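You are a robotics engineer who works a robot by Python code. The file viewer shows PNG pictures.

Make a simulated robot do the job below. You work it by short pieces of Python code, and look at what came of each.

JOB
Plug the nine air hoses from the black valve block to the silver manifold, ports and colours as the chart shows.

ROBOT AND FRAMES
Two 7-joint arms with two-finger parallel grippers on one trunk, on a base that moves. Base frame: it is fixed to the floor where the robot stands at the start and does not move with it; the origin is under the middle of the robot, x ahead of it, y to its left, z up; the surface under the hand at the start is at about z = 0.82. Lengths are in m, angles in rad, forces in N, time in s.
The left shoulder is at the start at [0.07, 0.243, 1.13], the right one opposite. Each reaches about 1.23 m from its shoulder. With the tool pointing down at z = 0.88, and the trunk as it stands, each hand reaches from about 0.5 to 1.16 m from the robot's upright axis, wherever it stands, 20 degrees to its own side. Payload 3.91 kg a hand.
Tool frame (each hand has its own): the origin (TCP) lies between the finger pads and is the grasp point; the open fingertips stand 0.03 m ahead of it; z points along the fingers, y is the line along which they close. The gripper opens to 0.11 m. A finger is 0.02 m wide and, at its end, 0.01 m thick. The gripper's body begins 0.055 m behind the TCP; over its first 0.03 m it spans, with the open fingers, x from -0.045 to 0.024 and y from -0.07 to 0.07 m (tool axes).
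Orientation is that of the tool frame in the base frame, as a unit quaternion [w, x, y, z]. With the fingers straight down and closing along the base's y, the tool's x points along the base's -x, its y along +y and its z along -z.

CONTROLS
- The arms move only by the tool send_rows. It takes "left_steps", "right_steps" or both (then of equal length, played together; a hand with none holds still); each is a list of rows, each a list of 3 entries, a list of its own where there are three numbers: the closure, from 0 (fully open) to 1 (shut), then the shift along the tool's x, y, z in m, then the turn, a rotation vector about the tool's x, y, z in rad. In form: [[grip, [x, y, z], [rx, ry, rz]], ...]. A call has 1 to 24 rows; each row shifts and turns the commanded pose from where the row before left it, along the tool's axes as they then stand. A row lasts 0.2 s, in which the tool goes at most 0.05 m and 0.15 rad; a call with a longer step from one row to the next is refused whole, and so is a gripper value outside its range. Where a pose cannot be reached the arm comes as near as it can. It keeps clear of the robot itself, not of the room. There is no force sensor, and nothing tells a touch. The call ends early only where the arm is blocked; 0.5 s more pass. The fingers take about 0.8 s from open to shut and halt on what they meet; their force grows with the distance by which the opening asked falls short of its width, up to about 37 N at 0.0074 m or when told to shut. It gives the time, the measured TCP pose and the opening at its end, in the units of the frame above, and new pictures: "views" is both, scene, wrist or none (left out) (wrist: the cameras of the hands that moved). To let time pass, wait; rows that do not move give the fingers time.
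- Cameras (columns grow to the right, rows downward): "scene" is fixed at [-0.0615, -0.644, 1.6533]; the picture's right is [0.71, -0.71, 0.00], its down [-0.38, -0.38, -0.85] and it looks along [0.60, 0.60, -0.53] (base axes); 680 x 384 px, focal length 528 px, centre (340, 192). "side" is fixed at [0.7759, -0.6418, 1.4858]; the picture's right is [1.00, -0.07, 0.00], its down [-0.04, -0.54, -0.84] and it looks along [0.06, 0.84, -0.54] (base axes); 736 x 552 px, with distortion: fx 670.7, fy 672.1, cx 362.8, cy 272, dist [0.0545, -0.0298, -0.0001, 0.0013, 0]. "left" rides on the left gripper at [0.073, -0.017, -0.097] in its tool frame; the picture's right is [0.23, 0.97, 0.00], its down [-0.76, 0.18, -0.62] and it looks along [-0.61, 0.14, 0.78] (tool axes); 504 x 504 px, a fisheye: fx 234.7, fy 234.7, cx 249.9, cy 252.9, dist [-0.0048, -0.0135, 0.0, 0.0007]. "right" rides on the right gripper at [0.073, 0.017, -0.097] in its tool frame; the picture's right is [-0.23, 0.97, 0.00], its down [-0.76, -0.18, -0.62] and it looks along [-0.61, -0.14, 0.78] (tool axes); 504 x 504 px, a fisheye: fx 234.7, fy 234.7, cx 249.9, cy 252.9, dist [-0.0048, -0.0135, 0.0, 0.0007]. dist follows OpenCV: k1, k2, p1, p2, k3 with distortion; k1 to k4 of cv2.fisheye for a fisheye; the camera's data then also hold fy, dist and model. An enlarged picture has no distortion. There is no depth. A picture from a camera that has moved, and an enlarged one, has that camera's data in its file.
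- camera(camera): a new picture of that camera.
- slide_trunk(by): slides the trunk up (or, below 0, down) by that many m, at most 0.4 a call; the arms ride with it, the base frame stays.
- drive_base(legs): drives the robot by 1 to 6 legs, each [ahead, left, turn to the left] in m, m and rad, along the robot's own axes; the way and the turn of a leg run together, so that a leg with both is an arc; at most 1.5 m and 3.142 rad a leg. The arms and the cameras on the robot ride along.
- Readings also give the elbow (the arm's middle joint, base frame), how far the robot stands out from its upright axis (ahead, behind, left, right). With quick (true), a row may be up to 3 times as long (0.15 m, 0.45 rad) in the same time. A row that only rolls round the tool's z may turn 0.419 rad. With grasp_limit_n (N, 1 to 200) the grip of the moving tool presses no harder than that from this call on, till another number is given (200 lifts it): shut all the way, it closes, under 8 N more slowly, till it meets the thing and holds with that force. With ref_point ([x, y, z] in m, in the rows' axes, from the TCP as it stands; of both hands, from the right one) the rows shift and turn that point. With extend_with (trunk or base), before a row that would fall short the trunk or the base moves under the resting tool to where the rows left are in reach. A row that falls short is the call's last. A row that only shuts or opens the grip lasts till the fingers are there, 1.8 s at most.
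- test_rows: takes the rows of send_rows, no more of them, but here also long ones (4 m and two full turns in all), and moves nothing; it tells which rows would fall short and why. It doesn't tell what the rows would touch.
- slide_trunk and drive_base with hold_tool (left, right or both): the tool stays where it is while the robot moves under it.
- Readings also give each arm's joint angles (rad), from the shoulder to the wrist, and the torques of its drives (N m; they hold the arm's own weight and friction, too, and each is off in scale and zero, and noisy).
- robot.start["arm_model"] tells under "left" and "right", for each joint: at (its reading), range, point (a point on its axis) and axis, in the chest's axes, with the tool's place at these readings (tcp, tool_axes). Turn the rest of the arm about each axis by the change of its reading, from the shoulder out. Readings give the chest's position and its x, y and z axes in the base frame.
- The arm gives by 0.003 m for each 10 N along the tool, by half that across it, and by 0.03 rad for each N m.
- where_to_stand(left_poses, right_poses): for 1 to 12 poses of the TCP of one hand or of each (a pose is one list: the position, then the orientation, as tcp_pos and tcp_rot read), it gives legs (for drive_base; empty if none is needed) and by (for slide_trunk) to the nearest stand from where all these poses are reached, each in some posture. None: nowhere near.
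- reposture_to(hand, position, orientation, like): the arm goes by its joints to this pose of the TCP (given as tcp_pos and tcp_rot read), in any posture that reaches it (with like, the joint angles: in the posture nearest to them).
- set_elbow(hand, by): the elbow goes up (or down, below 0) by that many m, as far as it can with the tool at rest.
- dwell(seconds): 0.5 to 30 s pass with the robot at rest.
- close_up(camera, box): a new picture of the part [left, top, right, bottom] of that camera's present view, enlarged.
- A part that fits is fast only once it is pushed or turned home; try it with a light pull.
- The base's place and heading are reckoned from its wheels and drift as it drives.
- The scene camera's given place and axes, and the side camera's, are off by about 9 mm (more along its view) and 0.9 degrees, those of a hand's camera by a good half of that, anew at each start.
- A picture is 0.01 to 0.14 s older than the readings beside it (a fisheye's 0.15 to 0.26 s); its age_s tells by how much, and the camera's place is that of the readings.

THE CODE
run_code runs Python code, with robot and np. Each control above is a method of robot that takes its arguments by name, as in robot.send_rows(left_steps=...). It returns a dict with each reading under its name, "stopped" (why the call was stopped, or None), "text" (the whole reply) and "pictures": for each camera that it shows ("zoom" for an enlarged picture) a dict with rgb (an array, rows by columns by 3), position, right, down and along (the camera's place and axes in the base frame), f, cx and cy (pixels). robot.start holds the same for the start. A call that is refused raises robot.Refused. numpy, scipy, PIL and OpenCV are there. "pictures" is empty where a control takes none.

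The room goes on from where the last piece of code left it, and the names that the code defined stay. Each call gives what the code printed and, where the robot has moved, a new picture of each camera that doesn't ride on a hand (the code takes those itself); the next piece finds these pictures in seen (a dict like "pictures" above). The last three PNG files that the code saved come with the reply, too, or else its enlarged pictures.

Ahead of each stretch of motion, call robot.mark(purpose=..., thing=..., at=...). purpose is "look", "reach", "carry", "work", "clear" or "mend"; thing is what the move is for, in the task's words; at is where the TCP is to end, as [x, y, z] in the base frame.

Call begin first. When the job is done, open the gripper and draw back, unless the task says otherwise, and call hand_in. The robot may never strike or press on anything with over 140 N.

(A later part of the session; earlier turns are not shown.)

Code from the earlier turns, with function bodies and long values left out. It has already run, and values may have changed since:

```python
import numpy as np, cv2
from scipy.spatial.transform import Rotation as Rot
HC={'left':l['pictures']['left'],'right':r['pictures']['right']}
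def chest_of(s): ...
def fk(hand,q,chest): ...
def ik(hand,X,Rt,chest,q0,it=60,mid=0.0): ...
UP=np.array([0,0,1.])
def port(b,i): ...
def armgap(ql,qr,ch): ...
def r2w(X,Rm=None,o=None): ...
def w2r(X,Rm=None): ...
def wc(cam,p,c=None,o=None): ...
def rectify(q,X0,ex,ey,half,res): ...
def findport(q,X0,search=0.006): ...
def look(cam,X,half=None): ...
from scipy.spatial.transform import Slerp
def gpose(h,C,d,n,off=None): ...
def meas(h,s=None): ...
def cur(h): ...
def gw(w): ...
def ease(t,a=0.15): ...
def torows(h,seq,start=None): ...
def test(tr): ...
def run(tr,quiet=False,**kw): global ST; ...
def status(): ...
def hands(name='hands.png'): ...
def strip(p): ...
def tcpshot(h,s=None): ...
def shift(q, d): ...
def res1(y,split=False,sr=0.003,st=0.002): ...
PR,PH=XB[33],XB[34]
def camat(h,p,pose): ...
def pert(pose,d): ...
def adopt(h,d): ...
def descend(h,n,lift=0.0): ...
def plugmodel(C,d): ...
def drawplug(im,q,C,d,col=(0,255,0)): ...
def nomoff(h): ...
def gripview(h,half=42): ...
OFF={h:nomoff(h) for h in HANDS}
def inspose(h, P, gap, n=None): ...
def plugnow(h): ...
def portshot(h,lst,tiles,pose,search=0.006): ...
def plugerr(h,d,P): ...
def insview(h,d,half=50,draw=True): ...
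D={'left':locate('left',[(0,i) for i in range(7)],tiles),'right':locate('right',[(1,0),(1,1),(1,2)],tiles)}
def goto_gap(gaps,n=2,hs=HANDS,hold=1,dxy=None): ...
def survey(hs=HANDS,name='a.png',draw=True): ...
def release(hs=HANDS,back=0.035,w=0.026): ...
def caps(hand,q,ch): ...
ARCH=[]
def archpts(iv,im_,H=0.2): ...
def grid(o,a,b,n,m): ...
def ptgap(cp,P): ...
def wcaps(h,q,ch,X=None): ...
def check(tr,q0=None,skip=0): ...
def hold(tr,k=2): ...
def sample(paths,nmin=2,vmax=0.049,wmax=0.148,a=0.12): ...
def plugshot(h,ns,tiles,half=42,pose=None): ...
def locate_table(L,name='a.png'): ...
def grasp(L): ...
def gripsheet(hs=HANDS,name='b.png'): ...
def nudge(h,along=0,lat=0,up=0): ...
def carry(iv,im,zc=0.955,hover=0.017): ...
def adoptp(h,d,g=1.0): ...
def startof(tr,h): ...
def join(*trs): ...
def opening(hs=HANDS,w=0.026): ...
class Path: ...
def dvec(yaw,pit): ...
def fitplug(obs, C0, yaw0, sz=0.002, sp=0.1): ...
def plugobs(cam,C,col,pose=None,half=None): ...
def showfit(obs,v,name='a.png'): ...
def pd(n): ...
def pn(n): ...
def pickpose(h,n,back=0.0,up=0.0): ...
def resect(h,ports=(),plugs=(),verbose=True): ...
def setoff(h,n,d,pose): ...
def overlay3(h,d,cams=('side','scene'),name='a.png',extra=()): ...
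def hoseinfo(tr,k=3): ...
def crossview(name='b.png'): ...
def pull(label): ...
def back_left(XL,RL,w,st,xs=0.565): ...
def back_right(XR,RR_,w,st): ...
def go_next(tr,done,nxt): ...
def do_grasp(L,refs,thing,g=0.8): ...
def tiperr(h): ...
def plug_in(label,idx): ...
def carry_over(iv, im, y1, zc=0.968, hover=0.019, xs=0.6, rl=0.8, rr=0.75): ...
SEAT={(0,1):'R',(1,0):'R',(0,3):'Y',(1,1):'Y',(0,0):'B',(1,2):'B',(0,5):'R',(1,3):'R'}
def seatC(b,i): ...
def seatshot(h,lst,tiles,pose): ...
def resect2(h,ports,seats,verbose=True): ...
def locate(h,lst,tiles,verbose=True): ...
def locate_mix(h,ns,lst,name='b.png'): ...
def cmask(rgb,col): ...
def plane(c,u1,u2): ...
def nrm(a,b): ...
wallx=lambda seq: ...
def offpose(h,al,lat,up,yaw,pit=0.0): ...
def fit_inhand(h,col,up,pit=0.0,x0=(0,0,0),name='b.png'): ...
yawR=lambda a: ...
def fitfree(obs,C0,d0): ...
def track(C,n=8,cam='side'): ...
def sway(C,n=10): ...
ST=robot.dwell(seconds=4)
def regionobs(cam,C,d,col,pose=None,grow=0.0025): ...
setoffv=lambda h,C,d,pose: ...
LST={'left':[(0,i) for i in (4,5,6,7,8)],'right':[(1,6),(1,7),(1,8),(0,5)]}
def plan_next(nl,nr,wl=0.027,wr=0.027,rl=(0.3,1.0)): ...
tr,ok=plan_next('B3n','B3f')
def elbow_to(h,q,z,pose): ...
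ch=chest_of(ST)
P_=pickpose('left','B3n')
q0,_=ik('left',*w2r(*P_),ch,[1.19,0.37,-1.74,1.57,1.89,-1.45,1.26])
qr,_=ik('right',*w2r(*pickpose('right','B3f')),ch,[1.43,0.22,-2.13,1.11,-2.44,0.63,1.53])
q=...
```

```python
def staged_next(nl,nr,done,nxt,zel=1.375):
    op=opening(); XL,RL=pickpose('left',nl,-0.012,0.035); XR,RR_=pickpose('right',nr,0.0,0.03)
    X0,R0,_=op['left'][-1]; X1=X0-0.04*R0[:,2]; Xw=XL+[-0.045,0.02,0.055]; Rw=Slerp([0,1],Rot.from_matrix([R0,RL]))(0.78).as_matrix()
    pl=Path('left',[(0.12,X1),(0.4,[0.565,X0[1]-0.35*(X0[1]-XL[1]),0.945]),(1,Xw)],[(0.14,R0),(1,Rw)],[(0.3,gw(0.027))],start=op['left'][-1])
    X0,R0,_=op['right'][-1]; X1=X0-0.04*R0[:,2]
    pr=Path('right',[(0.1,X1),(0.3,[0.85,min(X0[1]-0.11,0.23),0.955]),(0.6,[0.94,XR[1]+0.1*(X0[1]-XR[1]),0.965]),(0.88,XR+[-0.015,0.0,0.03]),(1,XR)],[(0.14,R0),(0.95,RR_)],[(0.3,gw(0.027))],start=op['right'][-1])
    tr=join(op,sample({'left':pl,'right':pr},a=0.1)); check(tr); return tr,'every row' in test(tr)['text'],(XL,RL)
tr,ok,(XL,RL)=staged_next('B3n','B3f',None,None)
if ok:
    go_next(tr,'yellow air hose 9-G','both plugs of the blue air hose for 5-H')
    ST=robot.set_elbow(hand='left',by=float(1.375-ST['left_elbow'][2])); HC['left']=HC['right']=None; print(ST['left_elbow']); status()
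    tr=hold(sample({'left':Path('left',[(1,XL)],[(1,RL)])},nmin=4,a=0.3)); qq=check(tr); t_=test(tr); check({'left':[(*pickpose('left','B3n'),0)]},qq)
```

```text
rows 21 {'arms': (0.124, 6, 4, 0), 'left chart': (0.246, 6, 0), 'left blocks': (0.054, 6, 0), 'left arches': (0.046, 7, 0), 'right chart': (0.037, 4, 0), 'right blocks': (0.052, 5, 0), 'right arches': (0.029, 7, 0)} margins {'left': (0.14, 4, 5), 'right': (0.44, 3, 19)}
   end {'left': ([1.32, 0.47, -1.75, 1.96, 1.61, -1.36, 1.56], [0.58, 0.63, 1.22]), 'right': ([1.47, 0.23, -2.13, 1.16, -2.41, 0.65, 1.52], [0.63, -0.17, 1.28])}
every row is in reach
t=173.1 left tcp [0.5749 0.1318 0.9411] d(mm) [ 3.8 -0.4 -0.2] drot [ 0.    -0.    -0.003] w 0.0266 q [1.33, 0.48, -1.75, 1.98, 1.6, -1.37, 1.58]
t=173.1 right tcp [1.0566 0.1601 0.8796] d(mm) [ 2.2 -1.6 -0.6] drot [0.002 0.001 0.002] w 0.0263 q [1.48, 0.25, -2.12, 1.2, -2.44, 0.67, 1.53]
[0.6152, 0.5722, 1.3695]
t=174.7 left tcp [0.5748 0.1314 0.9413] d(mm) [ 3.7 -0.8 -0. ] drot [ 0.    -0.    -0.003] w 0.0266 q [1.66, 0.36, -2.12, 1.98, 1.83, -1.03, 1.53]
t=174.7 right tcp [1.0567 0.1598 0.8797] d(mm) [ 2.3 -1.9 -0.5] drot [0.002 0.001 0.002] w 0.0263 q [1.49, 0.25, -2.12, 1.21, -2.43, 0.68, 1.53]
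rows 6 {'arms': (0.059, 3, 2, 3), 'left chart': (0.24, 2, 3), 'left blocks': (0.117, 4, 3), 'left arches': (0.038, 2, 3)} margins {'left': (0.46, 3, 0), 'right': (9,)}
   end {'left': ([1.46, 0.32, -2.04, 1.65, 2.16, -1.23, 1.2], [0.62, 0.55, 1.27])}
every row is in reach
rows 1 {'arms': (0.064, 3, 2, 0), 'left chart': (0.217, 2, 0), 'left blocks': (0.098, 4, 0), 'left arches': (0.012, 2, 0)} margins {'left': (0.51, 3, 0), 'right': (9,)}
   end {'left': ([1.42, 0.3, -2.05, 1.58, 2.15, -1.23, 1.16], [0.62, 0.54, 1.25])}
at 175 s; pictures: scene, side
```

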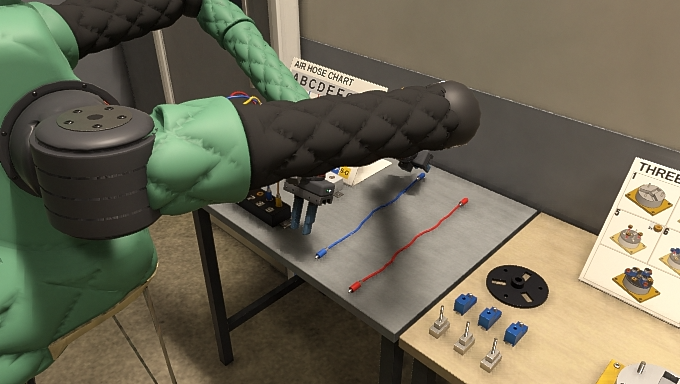

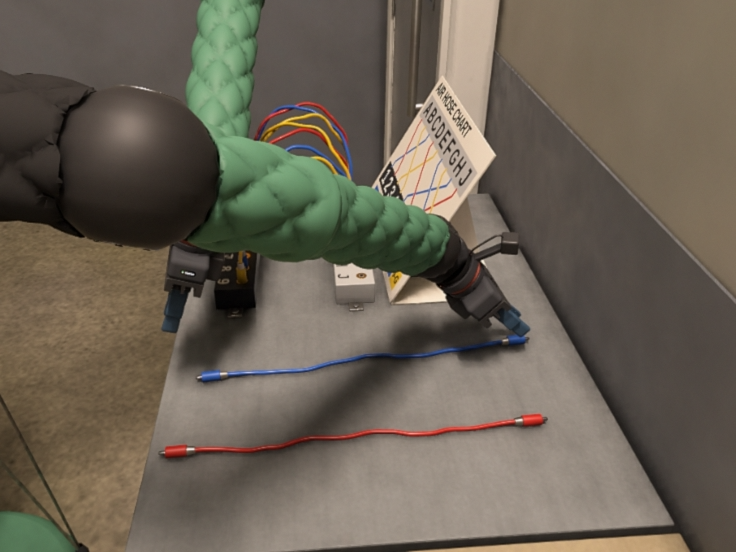

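```python
ST=robot.set_elbow(hand='left',by=0.055); print(ST['left_elbow'])
qq=check(tr); t_=test(tr); check({'left':[(*pickpose('left','B3n'),0)]},qq)
if 'every row' in t_['text']:
    run(tr); print(ST['left_elbow'])
    locate_table({'left':['B3n','R3n'],'right':['B3f','R3f']}); hands()
```

```text
[0.6223, 0.5361, 1.4329]
rows 6 {'arms': (0.06, 3, 2, 3), 'left chart': (0.241, 3, 3), 'left blocks': (0.117, 4, 3), 'left arches': (0.056, 2, 3)} margins {'left': (0.33, 3, 0), 'right': (9,)}
   end {'left': ([1.54, 0.27, -2.15, 1.64, 2.26, -1.15, 1.14], [0.63, 0.53, 1.31])}
every row is in reach
rows 1 {'arms': (0.065, 3, 2, 0), 'left chart': (0.218, 3, 0), 'left blocks': (0.098, 4, 0), 'left arches': (0.031, 2, 0)} margins {'left': (0.4, 3, 0), 'right': (9,)}
   end {'left': ([1.49, 0.26, -2.17, 1.57, 2.25, -1.16, 1.1], [0.63, 0.52, 1.29])}
t=177.5 left tcp [0.6188 0.1104 0.8858] d(mm) [ 2.7 -1.8 -0.5] drot [ 0.001 -0.003  0.001] w 0.0266 q [1.55, 0.28, -2.15, 1.66, 2.26, -1.14, 1.16]
t=177.5 right tcp [1.0567 0.1601 0.8791] d(mm) [ 2.3 -1.6 -1.1] drot [0.002 0.001 0.002] w 0.0263 q [1.49, 0.25, -2.12, 1.21, -2.44, 0.68, 1.53]
[0.6272, 0.5281, 1.3212]
left true-cmd: rot [ 0.0007 -0.0022  0.0015] mm [ 1.3 -2.5  0. ] rms 0.12
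right true-cmd: rot [0.0017 0.0008 0.0012] mm [-0.7 -2.1 -0.4] rms 0.09
at 178 s; pictures: scene, side, a.png, hands.png
```

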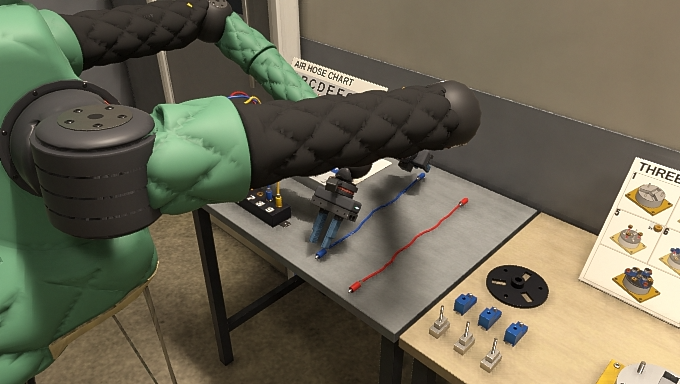

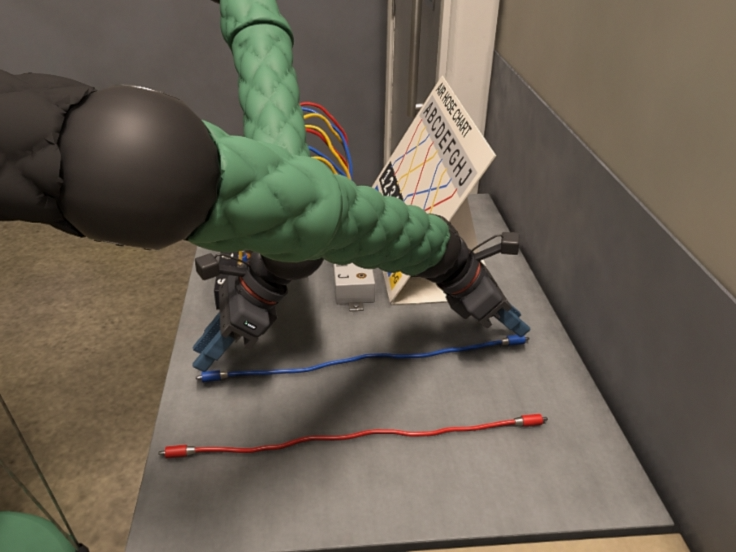

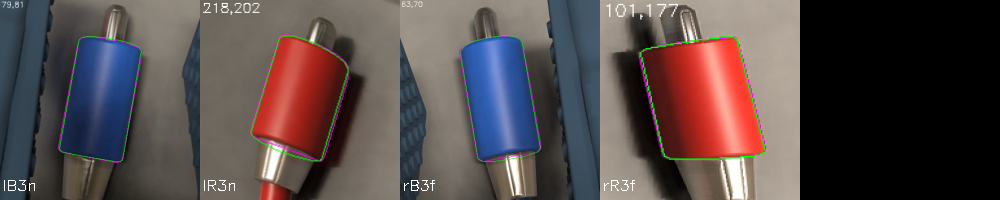

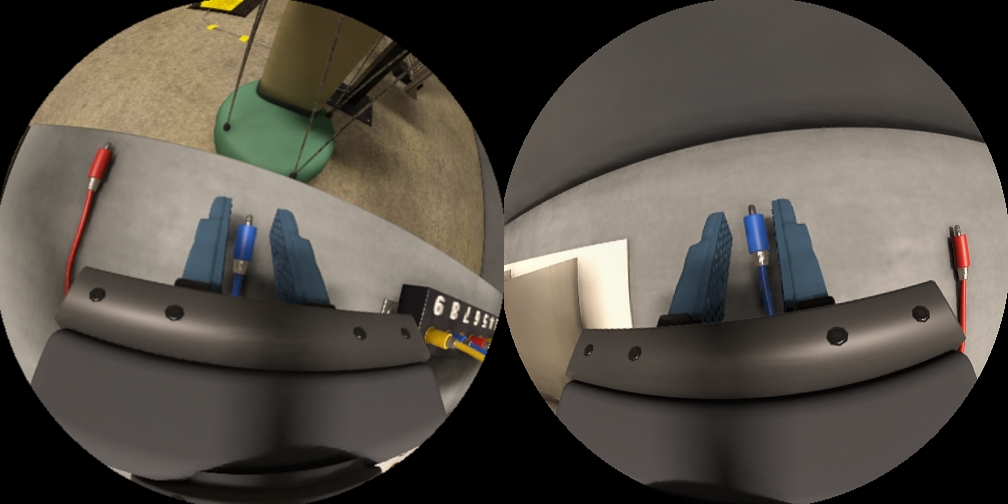

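```python
def do_grasp2(L,refs,thing,g=0.8):
    for h in L: adoptp(h,D[h],g)
    tr=hold(sample({h:descend(h,n,0.0003) for h,n in L.items()},nmin=4,a=0.3),2); check(tr)
    if 'every row' not in test(tr)['text']: return False
    robot.mark(purpose='reach',thing=thing,at=[float(v) for v in next(iter(tr.values()))[-1][0]])
    if not run(tr): return False
    locate_table(refs)
    for h,n in L.items(): setoff(h,n,D[h],cur(h))
    ok=run({h:[(*s[-1][:2],1.0)]*2 for h,s in tr.items()}); gripsheet(); return ok
do_grasp2({'left':'B3n','right':'B3f'},{'left':['B3n','R3n'],'right':['B3f','R3f']},'both plugs of the blue air hose for 5-H')
def carry_over2(iv,im,hover=0.019,zc=0.968,xs=0.6,rl=0.72,rr=0.8):
    Pv,Pm=port(0,iv),port(1,im); L0,R0=plugnow('left'),plugnow('right'); Le,Re=Pv+(PH+hover)*UP,Pm+(PH+hover)*UP
    ya=0.2
    pl=Path('left',[(0.12,L0+[0.0,0.004,0.04]),(0.5,[xs,ya,zc]),(0.82,[xs+0.012,Le[1]-0.008,zc-0.005]),(0.92,Le+[-0.005,0,0.033]),(1,Le)],[(0.02,cur('left')[1]),(rl,inspose('left',Pv,hover)[1])],ref=OFF['left'][0])
    pr=Path('right',[(0.12,R0+[-0.025,0.002,0.04]),(0.5,[0.885,0.195,zc]),(0.82,[Re[0],Re[1]-0.015,zc-0.005]),(0.92,Re+[0,-0.002,0.033]),(1,Re)],[(0.03,cur('right')[1]),(rr,inspose('right',Pm,hover)[1])],ref=OFF['right'][0])
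    return hold(sample({'left':pl,'right':pr},a=0.08))
tr=carry_over2(4,7); check(tr); t_=test(tr); hoseinfo(tr,2)
```

```text
rows 6 {'arms': (0.051, 3, 2, 3), 'left chart': (0.218, 3, 3), 'left blocks': (0.098, 4, 3), 'left arches': (0.03, 2, 3), 'right chart': (0.055, 4, 0), 'right blocks': (0.131, 4, 3), 'right arches': (0.214, 4, 2)} margins {'left': (0.4, 3, 3), 'right': (0.42, 5, 2)}
   end {'left': ([1.5, 0.26, -2.16, 1.58, 2.25, -1.16, 1.1], [0.63, 0.52, 1.29]), 'right': ([1.44, 0.22, -2.12, 1.13, -2.44, 0.64, 1.53], [0.63, -0.16, 1.25])}
every row is in reach
t=179.5 left tcp [0.6294 0.1153 0.853 ] d(mm) [1.4 1.6 1.4] drot [ 0.001 -0.003  0.001] w 0.0266 q [1.5, 0.27, -2.16, 1.6, 2.23, -1.15, 1.12]
t=179.5 right tcp [1.0555 0.1626 0.8482] d(mm) [ 1.1  0.9 -2.3] drot [ 0.003  0.001 -0.   ] w 0.0263 q [1.44, 0.23, -2.12, 1.16, -2.47, 0.65, 1.55]
left true-cmd: rot [ 0.001  -0.0023  0.0015] mm [ 1.1 -0.1  0.6] rms 0.15
right true-cmd: rot [ 0.0025  0.0007 -0.0001] mm [-0.8  0.5 -1.4] rms 0.14
left plug in hand: along 1.1 up -0.8 mm, tilt 0.002
right plug in hand: along 0.7 up 1.1 mm, tilt 0.000
t=180.5 left tcp [0.6292 0.1149 0.8525] d(mm) [1.2 1.2 0.9] drot [ 0.002 -0.001 -0.001] w 0.0131 q [1.5, 0.26, -2.16, 1.6, 2.23, -1.15, 1.12]
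t=180.5 right tcp [1.0558 0.1628 0.8487] d(mm) [ 1.4  1.1 -1.8] drot [ 0.001  0.003 -0.001] w 0.0131 q [1.44, 0.23, -2.12, 1.16, -2.46, 0.65, 1.55]
rows 21 {'arms': (0.051, 3, 2, 0), 'left chart': (0.225, 3, 0), 'left blocks': (0.074, 6, 18), 'left arches': (0.038, 2, 0), 'right chart': (0.042, 4, 18), 'right blocks': (0.076, 6, 18), 'right arches': (0.065, 7, 17)} margins {'left': (0.0, 3, 11), 'right': (0.41, 5, 0)}
   end {'left': ([1.68, 0.98, -2.55, 2.32, -0.08, -1.14, 2.09], [0.43, 0.85, 1.35]), 'right': ([1.24, 0.34, -1.66, 1.41, -1.33, 0.67, 2.38], [0.6, -0.22, 1.17])}
every row is in reach
0 [0.61  0.112 0.837] [1.069 0.164 0.839] 0.461 [-0.99 -0.12 -0.01] [0.99 0.11 0.  ]
2 [0.61  0.116 0.87 ] [1.046 0.166 0.872] 0.438 [-0.97 -0.11 -0.24] [ 0.99 -0.04 -0.16]
4 [0.608 0.128 0.906] [1.003 0.17  0.907] 0.397 [-0.88 -0.09 -0.46] [ 0.92 -0.17 -0.34]
6 [0.604 0.15  0.941] [0.949 0.177 0.941] 0.346 [-0.75 -0.07 -0.65] [ 0.81 -0.26 -0.53]
8 [0.601 0.18  0.964] [0.901 0.188 0.964] 0.301 [-0.58 -0.05 -0.81] [ 0.65 -0.29 -0.7 ]
10 [0.6   0.227 0.968] [0.876 0.207 0.968] 0.276 [-0.38 -0.03 -0.93] [ 0.47 -0.26 -0.85]
12 [0.602 0.321 0.967] [0.859 0.254 0.967] 0.265 [-0.17 -0.01 -0.98] [ 0.29 -0.19 -0.94]
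14 [0.606 0.417 0.966] [0.847 0.307 0.966] 0.264 [-0.  0. -1.] [ 0.11 -0.09 -0.99]
16 [0.625 0.468 0.947] [0.843 0.347 0.947] 0.25 [-0.  0. -1.] [ 0.  0. -1.]
18 [0.641 0.471 0.892] [0.843 0.353 0.892] 0.233 [-0.  0. -1.] [ 0.  0. -1.]
20 [0.641 0.471 0.892] [0.843 0.353 0.892] 0.233 [-0.  0. -1.] [ 0.  0. -1.]
at 181 s; pictures: scene, side, a.png, b.png
```

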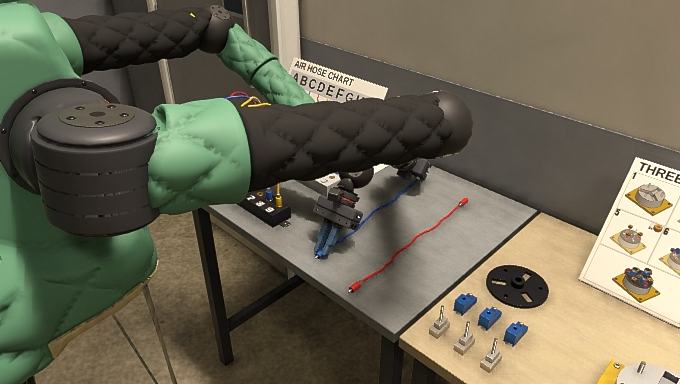

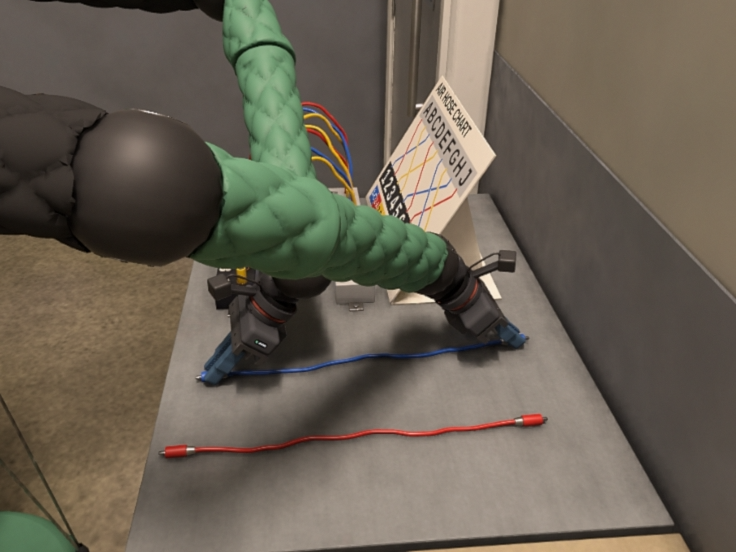

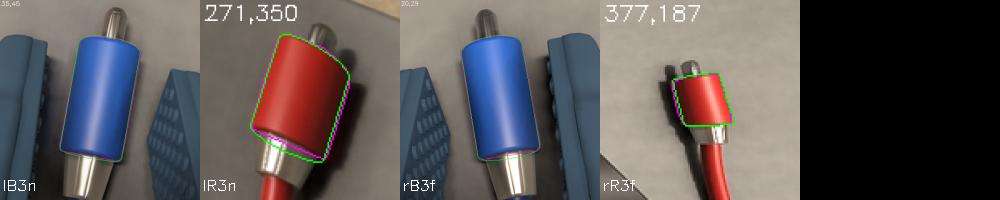

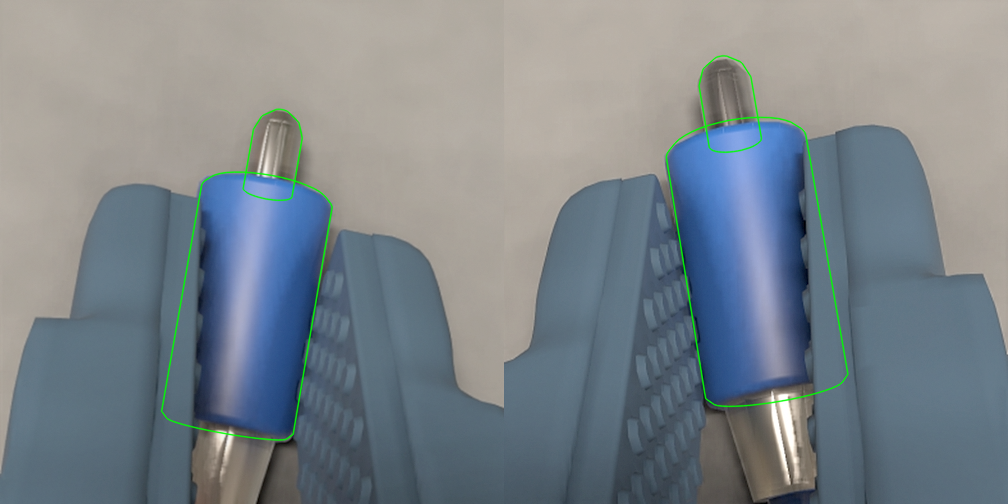

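```python
TG={'left':port(0,4),'right':port(1,7)}
robot.mark(purpose='carry',thing='blue air hose to valve port 5 and manifold port H',at=[float(v_) for v_ in inspose('left',TG['left'],0)[0]])
run(tr)
LST={'left':[(0,i) for i in (1,2,4,6,7,8)],'right':[(1,7),(1,8),(0,5),(0,3)]}
survey(); hands()
```

```text
t=186.1 left tcp [0.6216 0.4709 0.9101] d(mm) [4.3 0.3 0.5] drot [-0.001 -0.005  0.002] w 0.0131 q [1.4, 1.12, -2.19, 2.32, -0.06, -1.14, 1.85]
t=186.1 right tcp [0.8441 0.3327 0.9112] d(mm) [1.4 0.4 0.5] drot [-0.003  0.006 -0.   ] w 0.0131 q [1.25, 0.35, -1.66, 1.42, -1.33, 0.66, 2.38]
left true-cmd: rot [-0.003  -0.0049  0.0033] mm [1.3 1.5 0.8] res [-1.2, 0.5, 0.4, 0.1, -0.3, -0.3, -0.5, -0.8, -0.9, -1.0, 0.4, 0.0, -0.1, -1.0, -0.8, -1.0, -0.2, -0.3, -0.4, -0.2, 0.2, 0.5, 0.5, 0.6, 0.6, 0.0, 0.0, 0.1]
left tip-port mm [ 1.5  1.5 11. ] shoulder gap 20.0 axis [ 0.005 -0.003 -1.   ]
right true-cmd: rot [-0.0027  0.0057 -0.0003] mm [ 0.3 -0.2 -0.2] res [0.1, 0.3, -0.2, -0.2, -0.1, -0.2, -0.3, -0.5, -0.4, -0.5, -0.1, -0.1, -0.1, 0.1, 0.2, 0.1]
right tip-port mm [ 0.1 -0.3  9.8] shoulder gap 18.8 axis [-0.006 -0.003 -1.   ]
at 186 s; pictures: scene, side, a.png, hands.png
```

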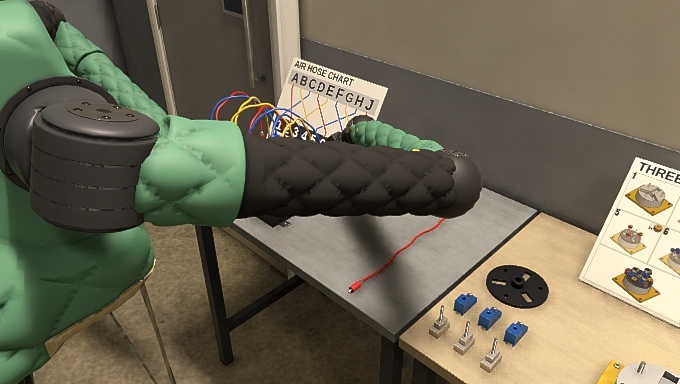

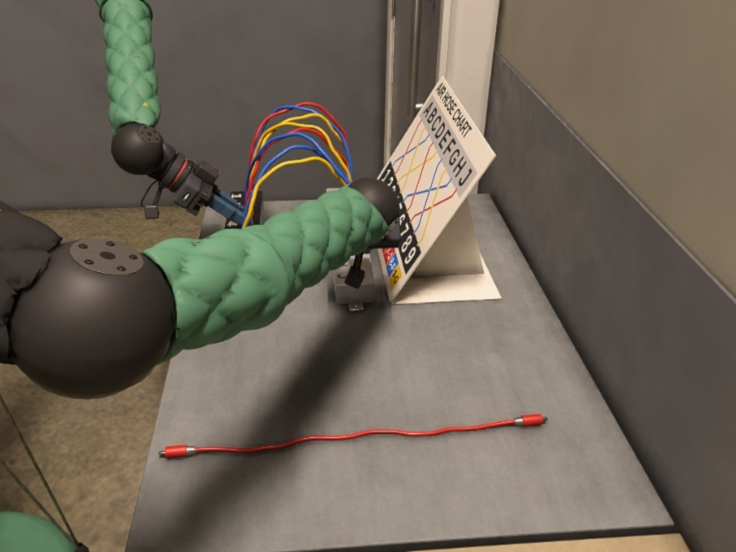

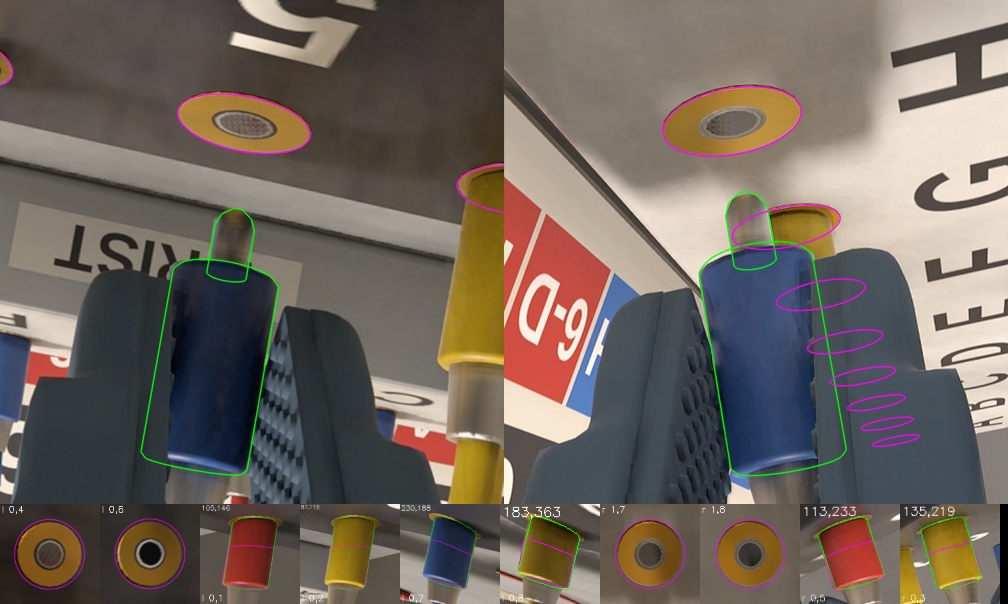

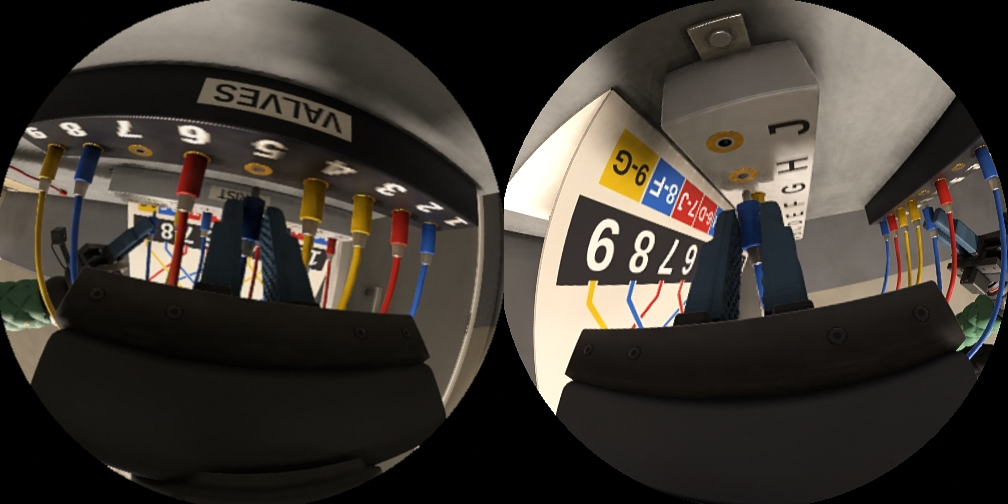

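```python
LST={'left':[(0,i) for i in (0,1,2,6,7,8)],'right':[(1,8),(0,5),(0,3)]}
print('holds:',plug_in('blue plugs in ports 5 and H',{'left':4,'right':7}))
```

```text
t=187.4 left tcp [0.6197 0.4699 0.9009] d(mm) [ 2.4 -0.7 -0.2] drot [-0.001 -0.005  0.002] w 0.0131 q [1.34, 1.13, -2.13, 2.32, -0.08, -1.14, 1.83]
t=187.4 right tcp [0.8443 0.3328 0.9025] d(mm) [1.6 0.5 0.3] drot [-0.003  0.006 -0.   ] w 0.0131 q [1.24, 0.35, -1.66, 1.41, -1.33, 0.66, 2.38]
left true-cmd: rot [-0.0039 -0.0047  0.0032] mm [-1.5  0.4 -0.1] res [-0.1, 0.4, 0.7, 0.5, 0.2, -0.3, -0.5, -0.7, -0.5, -0.7, -0.7, -0.3, -0.4, -0.2, -0.1, -0.3, -0.3, 0.3, -0.1, -0.2, -0.1, 0.0, 0.0, -0.3, 0.2, 0.4, 0.4, 0.5, 0.5, -0.0, 0.0, 0.1]
left tip-port mm [-1.3  0.4  1.5] shoulder gap 10.5 axis [ 0.005 -0.004 -1.   ]
right true-cmd: rot [-0.0028  0.0057 -0.0004] mm [0.9 1.1 0.1] res [-0.0, 0.1, -0.1, -0.2, -0.4, -0.5, -0.4, -0.5, 0.1, 0.1, -0.2, 0.2, 0.3, 0.2]
right tip-port mm [0.7 0.9 1.5] shoulder gap 10.5 axis [-0.006 -0.003 -1.   ]
t=188.9 left tcp [0.618  0.4689 0.8898] d(mm) [ 0.7 -1.7  5.7] drot [ 0.003 -0.025  0.004] w 0.0131 q [1.31, 1.12, -2.13, 2.29, -0.12, -1.15, 1.85]
t=188.9 right tcp [0.8455 0.3313 0.8909] d(mm) [ 2.8 -1.   5.7] drot [ 0.004  0.004 -0.001] w 0.0131 q [1.22, 0.34, -1.66, 1.39, -1.32, 0.66, 2.34]
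left true-cmd: rot [ 0.0001 -0.0251  0.0053] mm [-1.6  0.1  5.3] res [-0.4, 0.1, 0.9, 0.7, 0.3, -0.1, -0.3, -0.5, -0.5, -0.7, -0.7, -0.3, -0.3, -0.2, -0.0, -0.2, -0.3, 0.2, -0.2, -0.2, 0.4, 0.5, 0.3, -0.3, 0.0, 0.4, 0.5, 0.6, 0.6, -0.3, -0.1, -0.2]
left tip-port mm [-0.6  0.2 -9.6] shoulder gap -0.6 axis [ 0.025  0.    -1.   ]
right true-cmd: rot [ 0.0036  0.0036 -0.0013] mm [ 0.2 -0.5  5.9] res [0.0, 0.0, -0.1, -0.2, -0.5, -0.3, -0.3, -0.3, 0.1, 0.3, 0.3, 0.3, 0.3, 0.1]
right tip-port mm [ 0.1 -0.3 -9.5] shoulder gap -0.5 axis [-0.004  0.004 -1.   ]
t=189.8 left tcp [0.6182 0.4701 0.8898] d(mm) [ 0.9 -0.5 -2.5] drot [-0.001 -0.003  0.002] w 0.0131 q [1.31, 1.13, -2.12, 2.3, -0.09, -1.14, 1.83]
t=189.8 right tcp [0.8455 0.3317 0.8913] d(mm) [ 2.8 -0.6 -2.1] drot [-0.009  0.004 -0.003] w 0.0131 q [1.23, 0.35, -1.67, 1.41, -1.33, 0.66, 2.37]
left true-cmd: rot [-0.0039 -0.003   0.0031] mm [-0.9  0.3 -2.3] res [-0.2, 0.5, 0.7, 0.5, 0.1, -0.1, -0.3, -0.4, -0.5, -0.6, -0.7, -0.2, -0.4, -0.3, -0.0, -0.3, -0.4, 0.1, -0.2, -0.3, -0.2, -0.1, -0.0, -0.3, 0.1, 0.5, 0.4, 0.5, 0.5, -0.5, -0.4, -0.2]
left tip-port mm [-0.7  0.2 -9.5] shoulder gap -0.5 axis [ 0.003 -0.004 -1.   ]
right true-cmd: rot [-0.0079  0.0045 -0.0028] mm [ 0.2 -0.1 -2. ] res [0.1, -0.1, -0.1, -0.2, -0.4, -0.1, -0.1, -0.2, 0.3, 0.4, 0.5, 0.5, 0.6, 0.3]
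right tip-port mm [ 0.1 -0.5 -9.5] shoulder gap -0.5 axis [-0.005 -0.008 -1.   ]
holds: True
at 190 s; pictures: scene, side, a1.png, a2.png, a.png
```

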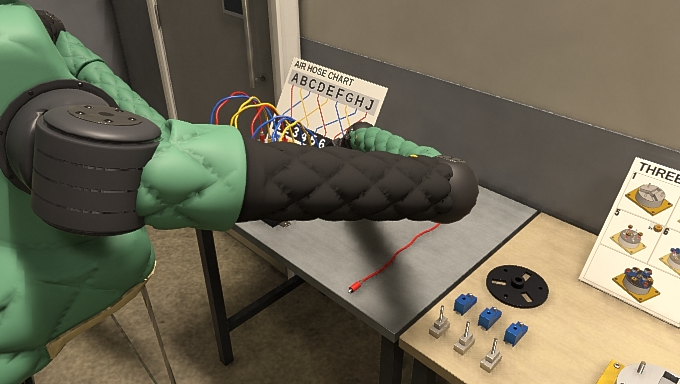

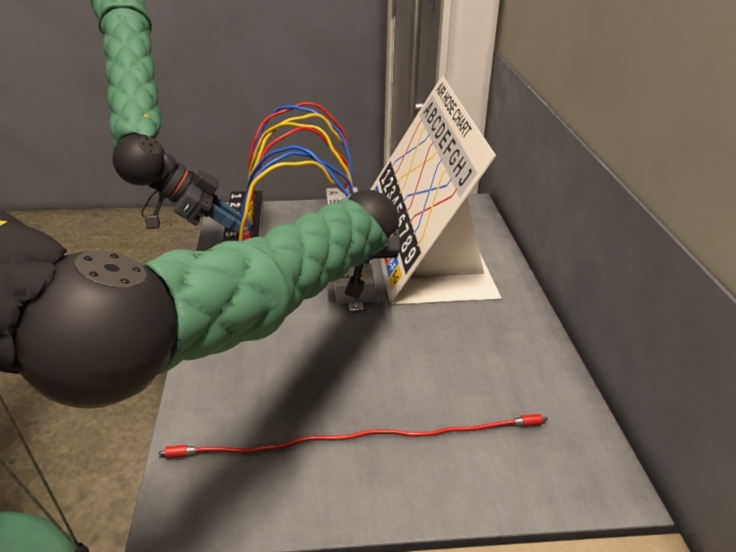

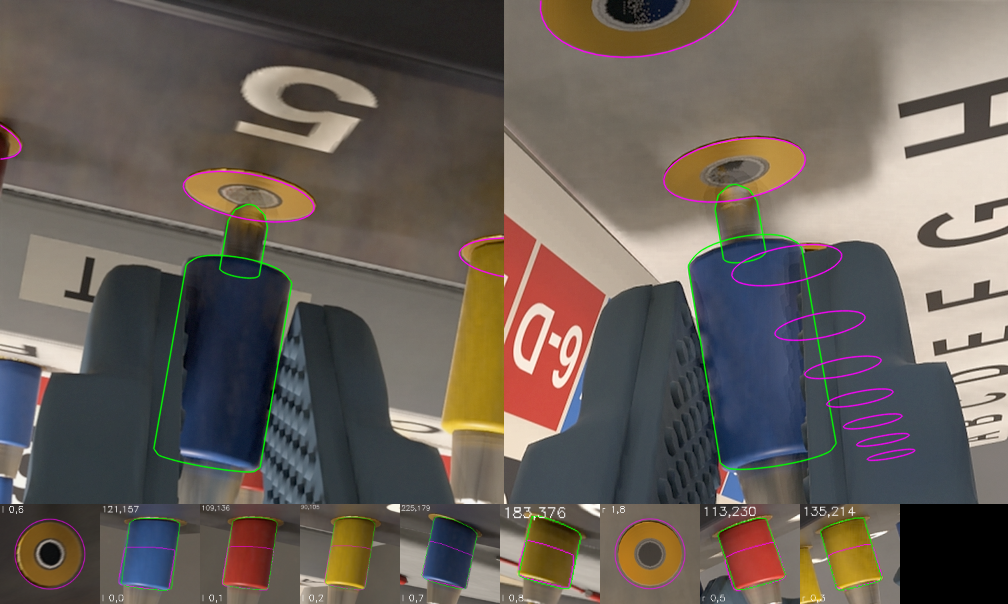

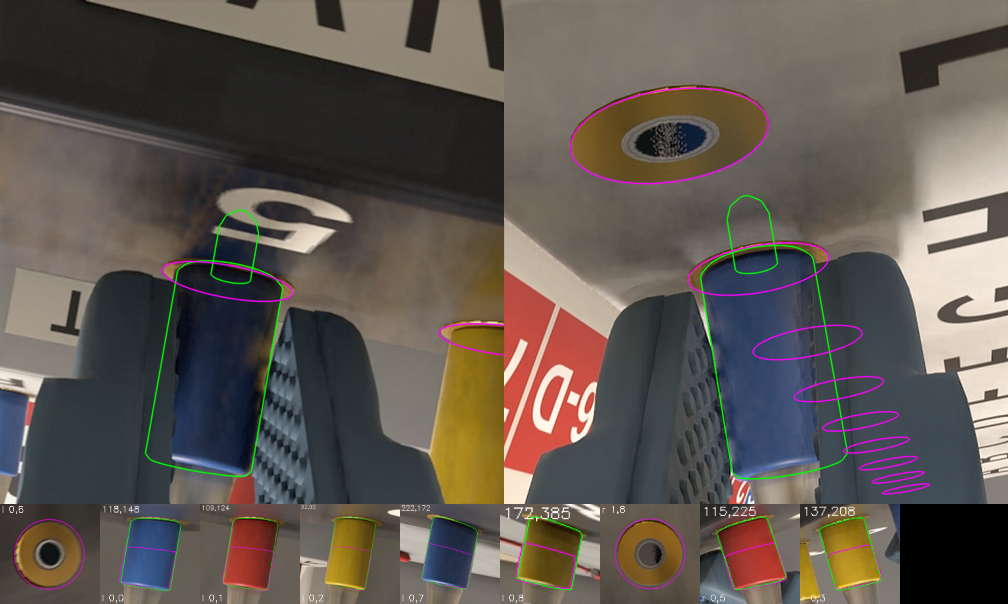

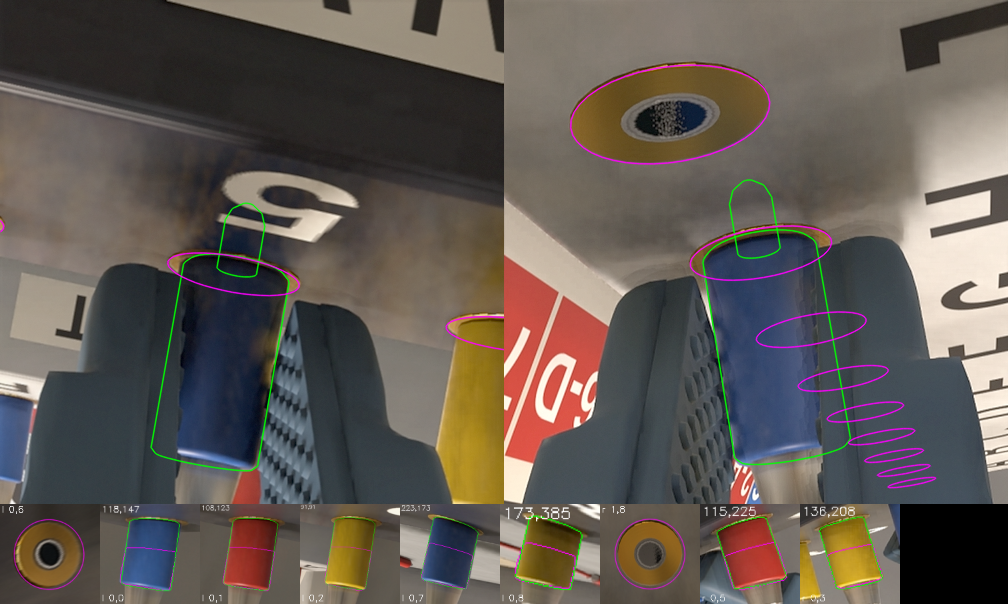

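```python
ARCH.append(archpts(4,7)); SEAT.update({(0,4):'B',(1,7):'B'})
tr,ok=plan_next('R3n','R3f'); print(ok)
for i,s in enumerate(tr['left']): print(i,s[0].round(3),round(s[2],2),tr['right'][i][0].round(3))
print(ST['left_elbow'] if 'left_elbow' in ST else [k for k in ST])
from PIL import Image
a=robot.camera(camera='side')['pictures']['side']['rgb']; b=robot.camera(camera='scene')['pictures']['scene']['rgb']
Image.fromarray(a).save('s1.png'); Image.fromarray(b).save('s2.png')
```

```text
rows 23 {'arms': (0.057, 3, 2, 20), 'left chart': (0.247, 6, 0), 'left blocks': (0.055, 6, 0), 'left arches': (0.014, 1, 20), 'right chart': (0.033, 4, 0), 'right blocks': (0.057, 6, 0), 'right arches': (0.037, 7, 0)} margins {'left': (0.09, 4, 5), 'right': (0.34, 5, 19)}
   end {'left': ([1.17, 0.14, -1.67, 1.5, 1.87, -1.5, 1.38], [0.6, 0.45, 1.13]), 'right': ([1.45, 0.52, -2.05, 1.34, -2.52, 0.66, 1.49], [0.58, -0.31, 1.27])}
every row is in reach
rows 1 {'arms': (0.049, 3, 2, 0), 'left chart': (0.26, 2, 0), 'left blocks': (0.151, 2, 0), 'left arches': (0.001, 1, 0), 'right chart': (0.215, 4, 0), 'right blocks': (0.244, 4, 0), 'right arches': (0.31, 4, 0)} margins {'left': (0.51, 6, 0), 'right': (0.3, 5, 0)}
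   end {'left': ([1.14, 0.13, -1.69, 1.43, 1.85, -1.5, 1.32], [0.59, 0.44, 1.12]), 'right': ([1.41, 0.5, -2.05, 1.3, -2.56, 0.64, 1.51], [0.58, -0.3, 1.25])}
True
0 [0.617 0.471 0.89 ] 1.0 [0.843 0.332 0.891]
1 [0.617 0.471 0.89 ] 0.76 [0.843 0.332 0.891]
2 [0.608 0.471 0.898] 0.76 [0.843 0.325 0.901]
3 [0.587 0.471 0.915] 0.76 [0.843 0.298 0.924]
4 [0.579 0.453 0.926] 0.76 [0.844 0.275 0.937]
5 [0.573 0.417 0.934] 0.76 [0.846 0.253 0.947]
6 [0.568 0.371 0.941] 0.75 [0.849 0.228 0.954]
7 [0.565 0.328 0.945] 0.75 [0.855 0.198 0.957]
8 [0.564 0.288 0.946] 0.75 [0.868 0.159 0.96 ]
9 [0.563 0.246 0.947] 0.75 [0.886 0.116 0.962]
10 [0.562 0.201 0.948] 0.75 [0.906 0.075 0.964]
11 [0.561 0.158 0.949] 0.75 [0.926 0.043 0.965]
12 [0.56  0.117 0.95 ] 0.75 [0.943 0.026 0.965]
13 [0.56  0.082 0.95 ] 0.75 [0.958 0.016 0.96 ]
14 [0.561 0.052 0.948] 0.75 [0.975 0.007 0.951]
15 [0.563 0.022 0.94 ] 0.75 [ 0.99  -0.     0.938]
16 [ 0.568 -0.003  0.929] 0.75 [ 1.003 -0.005  0.924]
17 [ 0.573 -0.02   0.916] 0.75 [ 1.014 -0.006  0.911]
18 [ 0.579 -0.025  0.904] 0.75 [ 1.022 -0.006  0.898]
19 [ 0.586 -0.027  0.892] 0.75 [ 1.028 -0.006  0.885]
20 [ 0.589 -0.028  0.886] 0.75 [ 1.029 -0.006  0.88 ]
21 [ 0.589 -0.028  0.886] 0.75 [ 1.029 -0.006  0.88 ]
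22 [ 0.589 -0.028  0.886] 0.75 [ 1.029 -0.006  0.88 ]
[0.346, 0.8872, 1.2644]
at 190 s; pictures: scene, side, s1.png, s2.png
```

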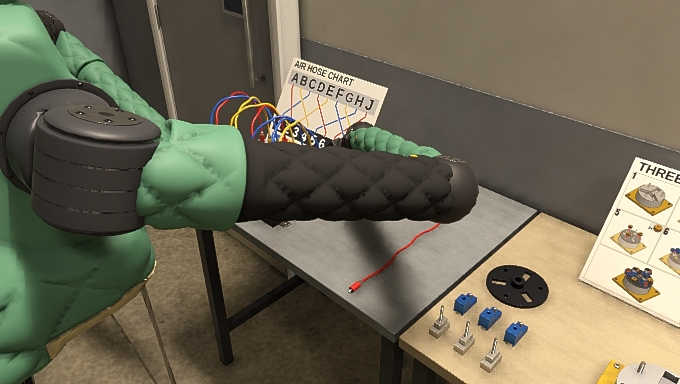

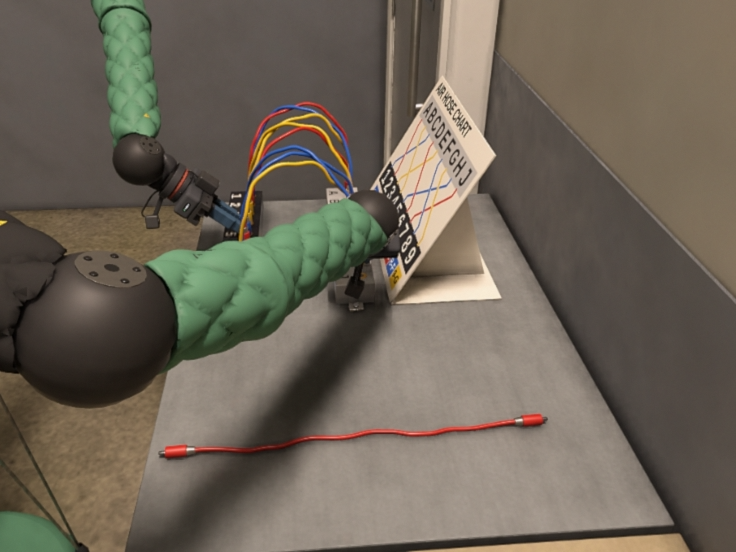

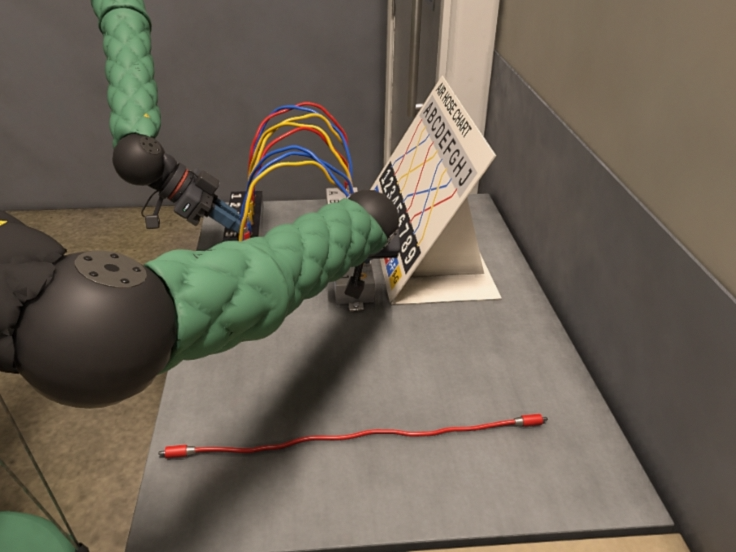

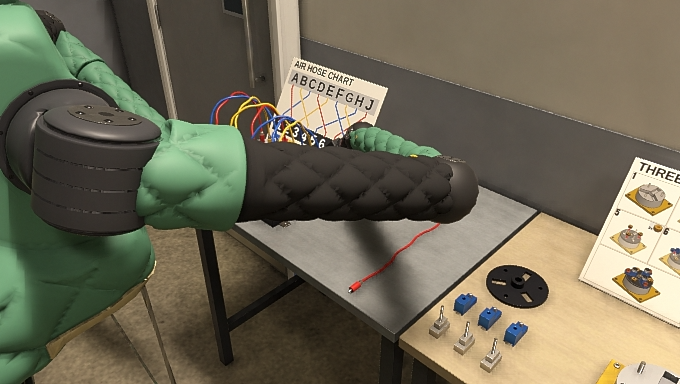

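```python
tr,ok,(XL,RL)=staged_next('R3n','R3f',None,None); print(ok)
for i,s in enumerate(tr['left']): print(i,s[0].round(3),round(s[2],2),tr['right'][i][0].round(3))
print(ST['left_joint angles'],ST['right_joint angles'])
```

```text
rows 20 {'arms': (0.131, 3, 2, 19), 'left chart': (0.247, 6, 0), 'left blocks': (0.055, 6, 0), 'left arches': (0.049, 7, 0), 'right chart': (0.033, 4, 0), 'right blocks': (0.057, 6, 0), 'right arches': (0.037, 7, 0)} margins {'left': (0.09, 4, 5), 'right': (0.34, 5, 18)}
   end {'left': ([1.27, 0.21, -1.69, 1.83, 1.58, -1.43, 1.65], [0.61, 0.49, 1.18]), 'right': ([1.45, 0.52, -2.05, 1.34, -2.52, 0.66, 1.49], [0.58, -0.31, 1.27])}
every row is in reach
True
0 [0.617 0.471 0.89 ] 1.0 [0.843 0.332 0.891]
1 [0.617 0.471 0.89 ] 0.76 [0.843 0.332 0.891]
2 [0.607 0.471 0.899] 0.76 [0.843 0.324 0.902]
3 [0.586 0.47  0.917] 0.76 [0.843 0.295 0.926]
4 [0.579 0.452 0.926] 0.76 [0.844 0.272 0.939]
5 [0.574 0.415 0.934] 0.76 [0.847 0.248 0.949]
6 [0.57 0.37 0.94] 0.75 [0.85  0.222 0.955]
7 [0.567 0.324 0.944] 0.75 [0.858 0.187 0.958]
8 [0.564 0.289 0.945] 0.75 [0.874 0.143 0.961]
9 [0.562 0.257 0.945] 0.75 [0.894 0.099 0.963]
10 [0.559 0.226 0.945] 0.75 [0.915 0.059 0.964]
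11 [0.556 0.196 0.945] 0.75 [0.935 0.032 0.965]
12 [0.554 0.166 0.945] 0.75 [0.951 0.02  0.963]
13 [0.551 0.137 0.945] 0.75 [0.968 0.01  0.955]
14 [0.549 0.108 0.944] 0.75 [0.985 0.002 0.943]
15 [0.548 0.08  0.944] 0.75 [ 1.    -0.003  0.928]
16 [0.546 0.053 0.943] 0.75 [ 1.012 -0.006  0.914]
17 [0.545 0.027 0.943] 0.75 [ 1.021 -0.006  0.901]
18 [0.544 0.004 0.942] 0.75 [ 1.027 -0.006  0.887]
19 [ 0.544 -0.008  0.941] 0.75 [ 1.029 -0.006  0.88 ]
[1.314, 1.127, -2.122, 2.302, -0.086, -1.138, 1.834] [1.232, 0.346, -1.667, 1.407, -1.332, 0.656, 2.372]
at 190 s; pictures: scene, side
```

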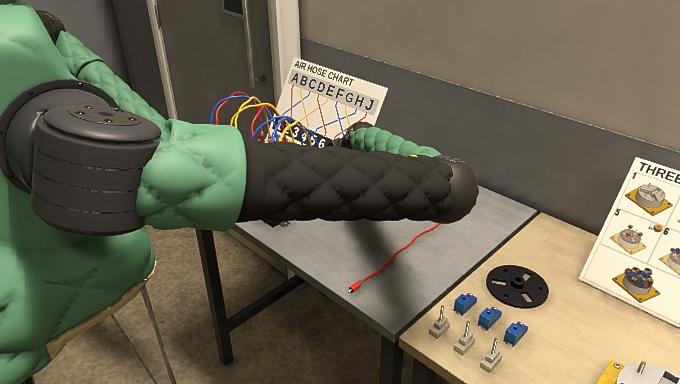

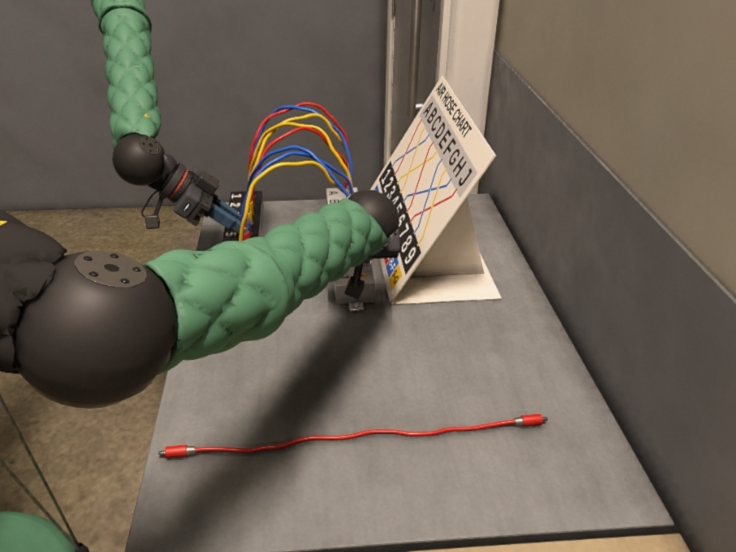

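```python
go_next(tr,'blue air hose 5-H','both plugs of the red air hose for 7-J')
print(ST['left_elbow'],ST['left_joint angles'])
tr=hold(sample({'left':Path('left',[(0.6,XL+[-0.012,0.005,0.022]),(1,XL)],[(0.9,RL)])},a=0.1))
qq=check(tr); check({'left':[(*pickpose('left','R3n'),0)]},qq)
```

```text
t=195.6 left tcp [ 0.5465 -0.008   0.9403] d(mm) [ 2.6 -0.5 -1. ] drot [ 0.004 -0.002 -0.003] w 0.0262 q [1.27, 0.22, -1.7, 1.84, 1.57, -1.42, 1.66]
t=195.6 right tcp [ 1.0321 -0.0073  0.8803] d(mm) [ 2.7 -1.   0.1] drot [ 0.001  0.006 -0.   ] w 0.0264 q [1.46, 0.53, -2.04, 1.37, -2.53, 0.68, 1.49]
[0.6086, 0.4914, 1.1865] [1.269, 0.216, -1.7, 1.845, 1.569, -1.424, 1.662]
rows 5 {'arms': (0.06, 3, 2, 2), 'left chart': (0.274, 2, 2), 'left blocks': (0.171, 2, 2), 'left arches': (0.014, 1, 2)} margins {'left': (0.49, 6, 2), 'right': (9,)}
   end {'left': ([1.15, 0.16, -1.65, 1.51, 1.85, -1.52, 1.38], [0.6, 0.45, 1.13])}
rows 1 {'arms': (0.065, 3, 2, 0), 'left chart': (0.261, 2, 0), 'left blocks': (0.149, 2, 0), 'left arches': (0.001, 1, 0)} margins {'left': (0.5, 6, 0), 'right': (9,)}
   end {'left': ([1.12, 0.14, -1.67, 1.44, 1.83, -1.51, 1.32], [0.59, 0.44, 1.11])}
at 196 s; pictures: scene, side
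```

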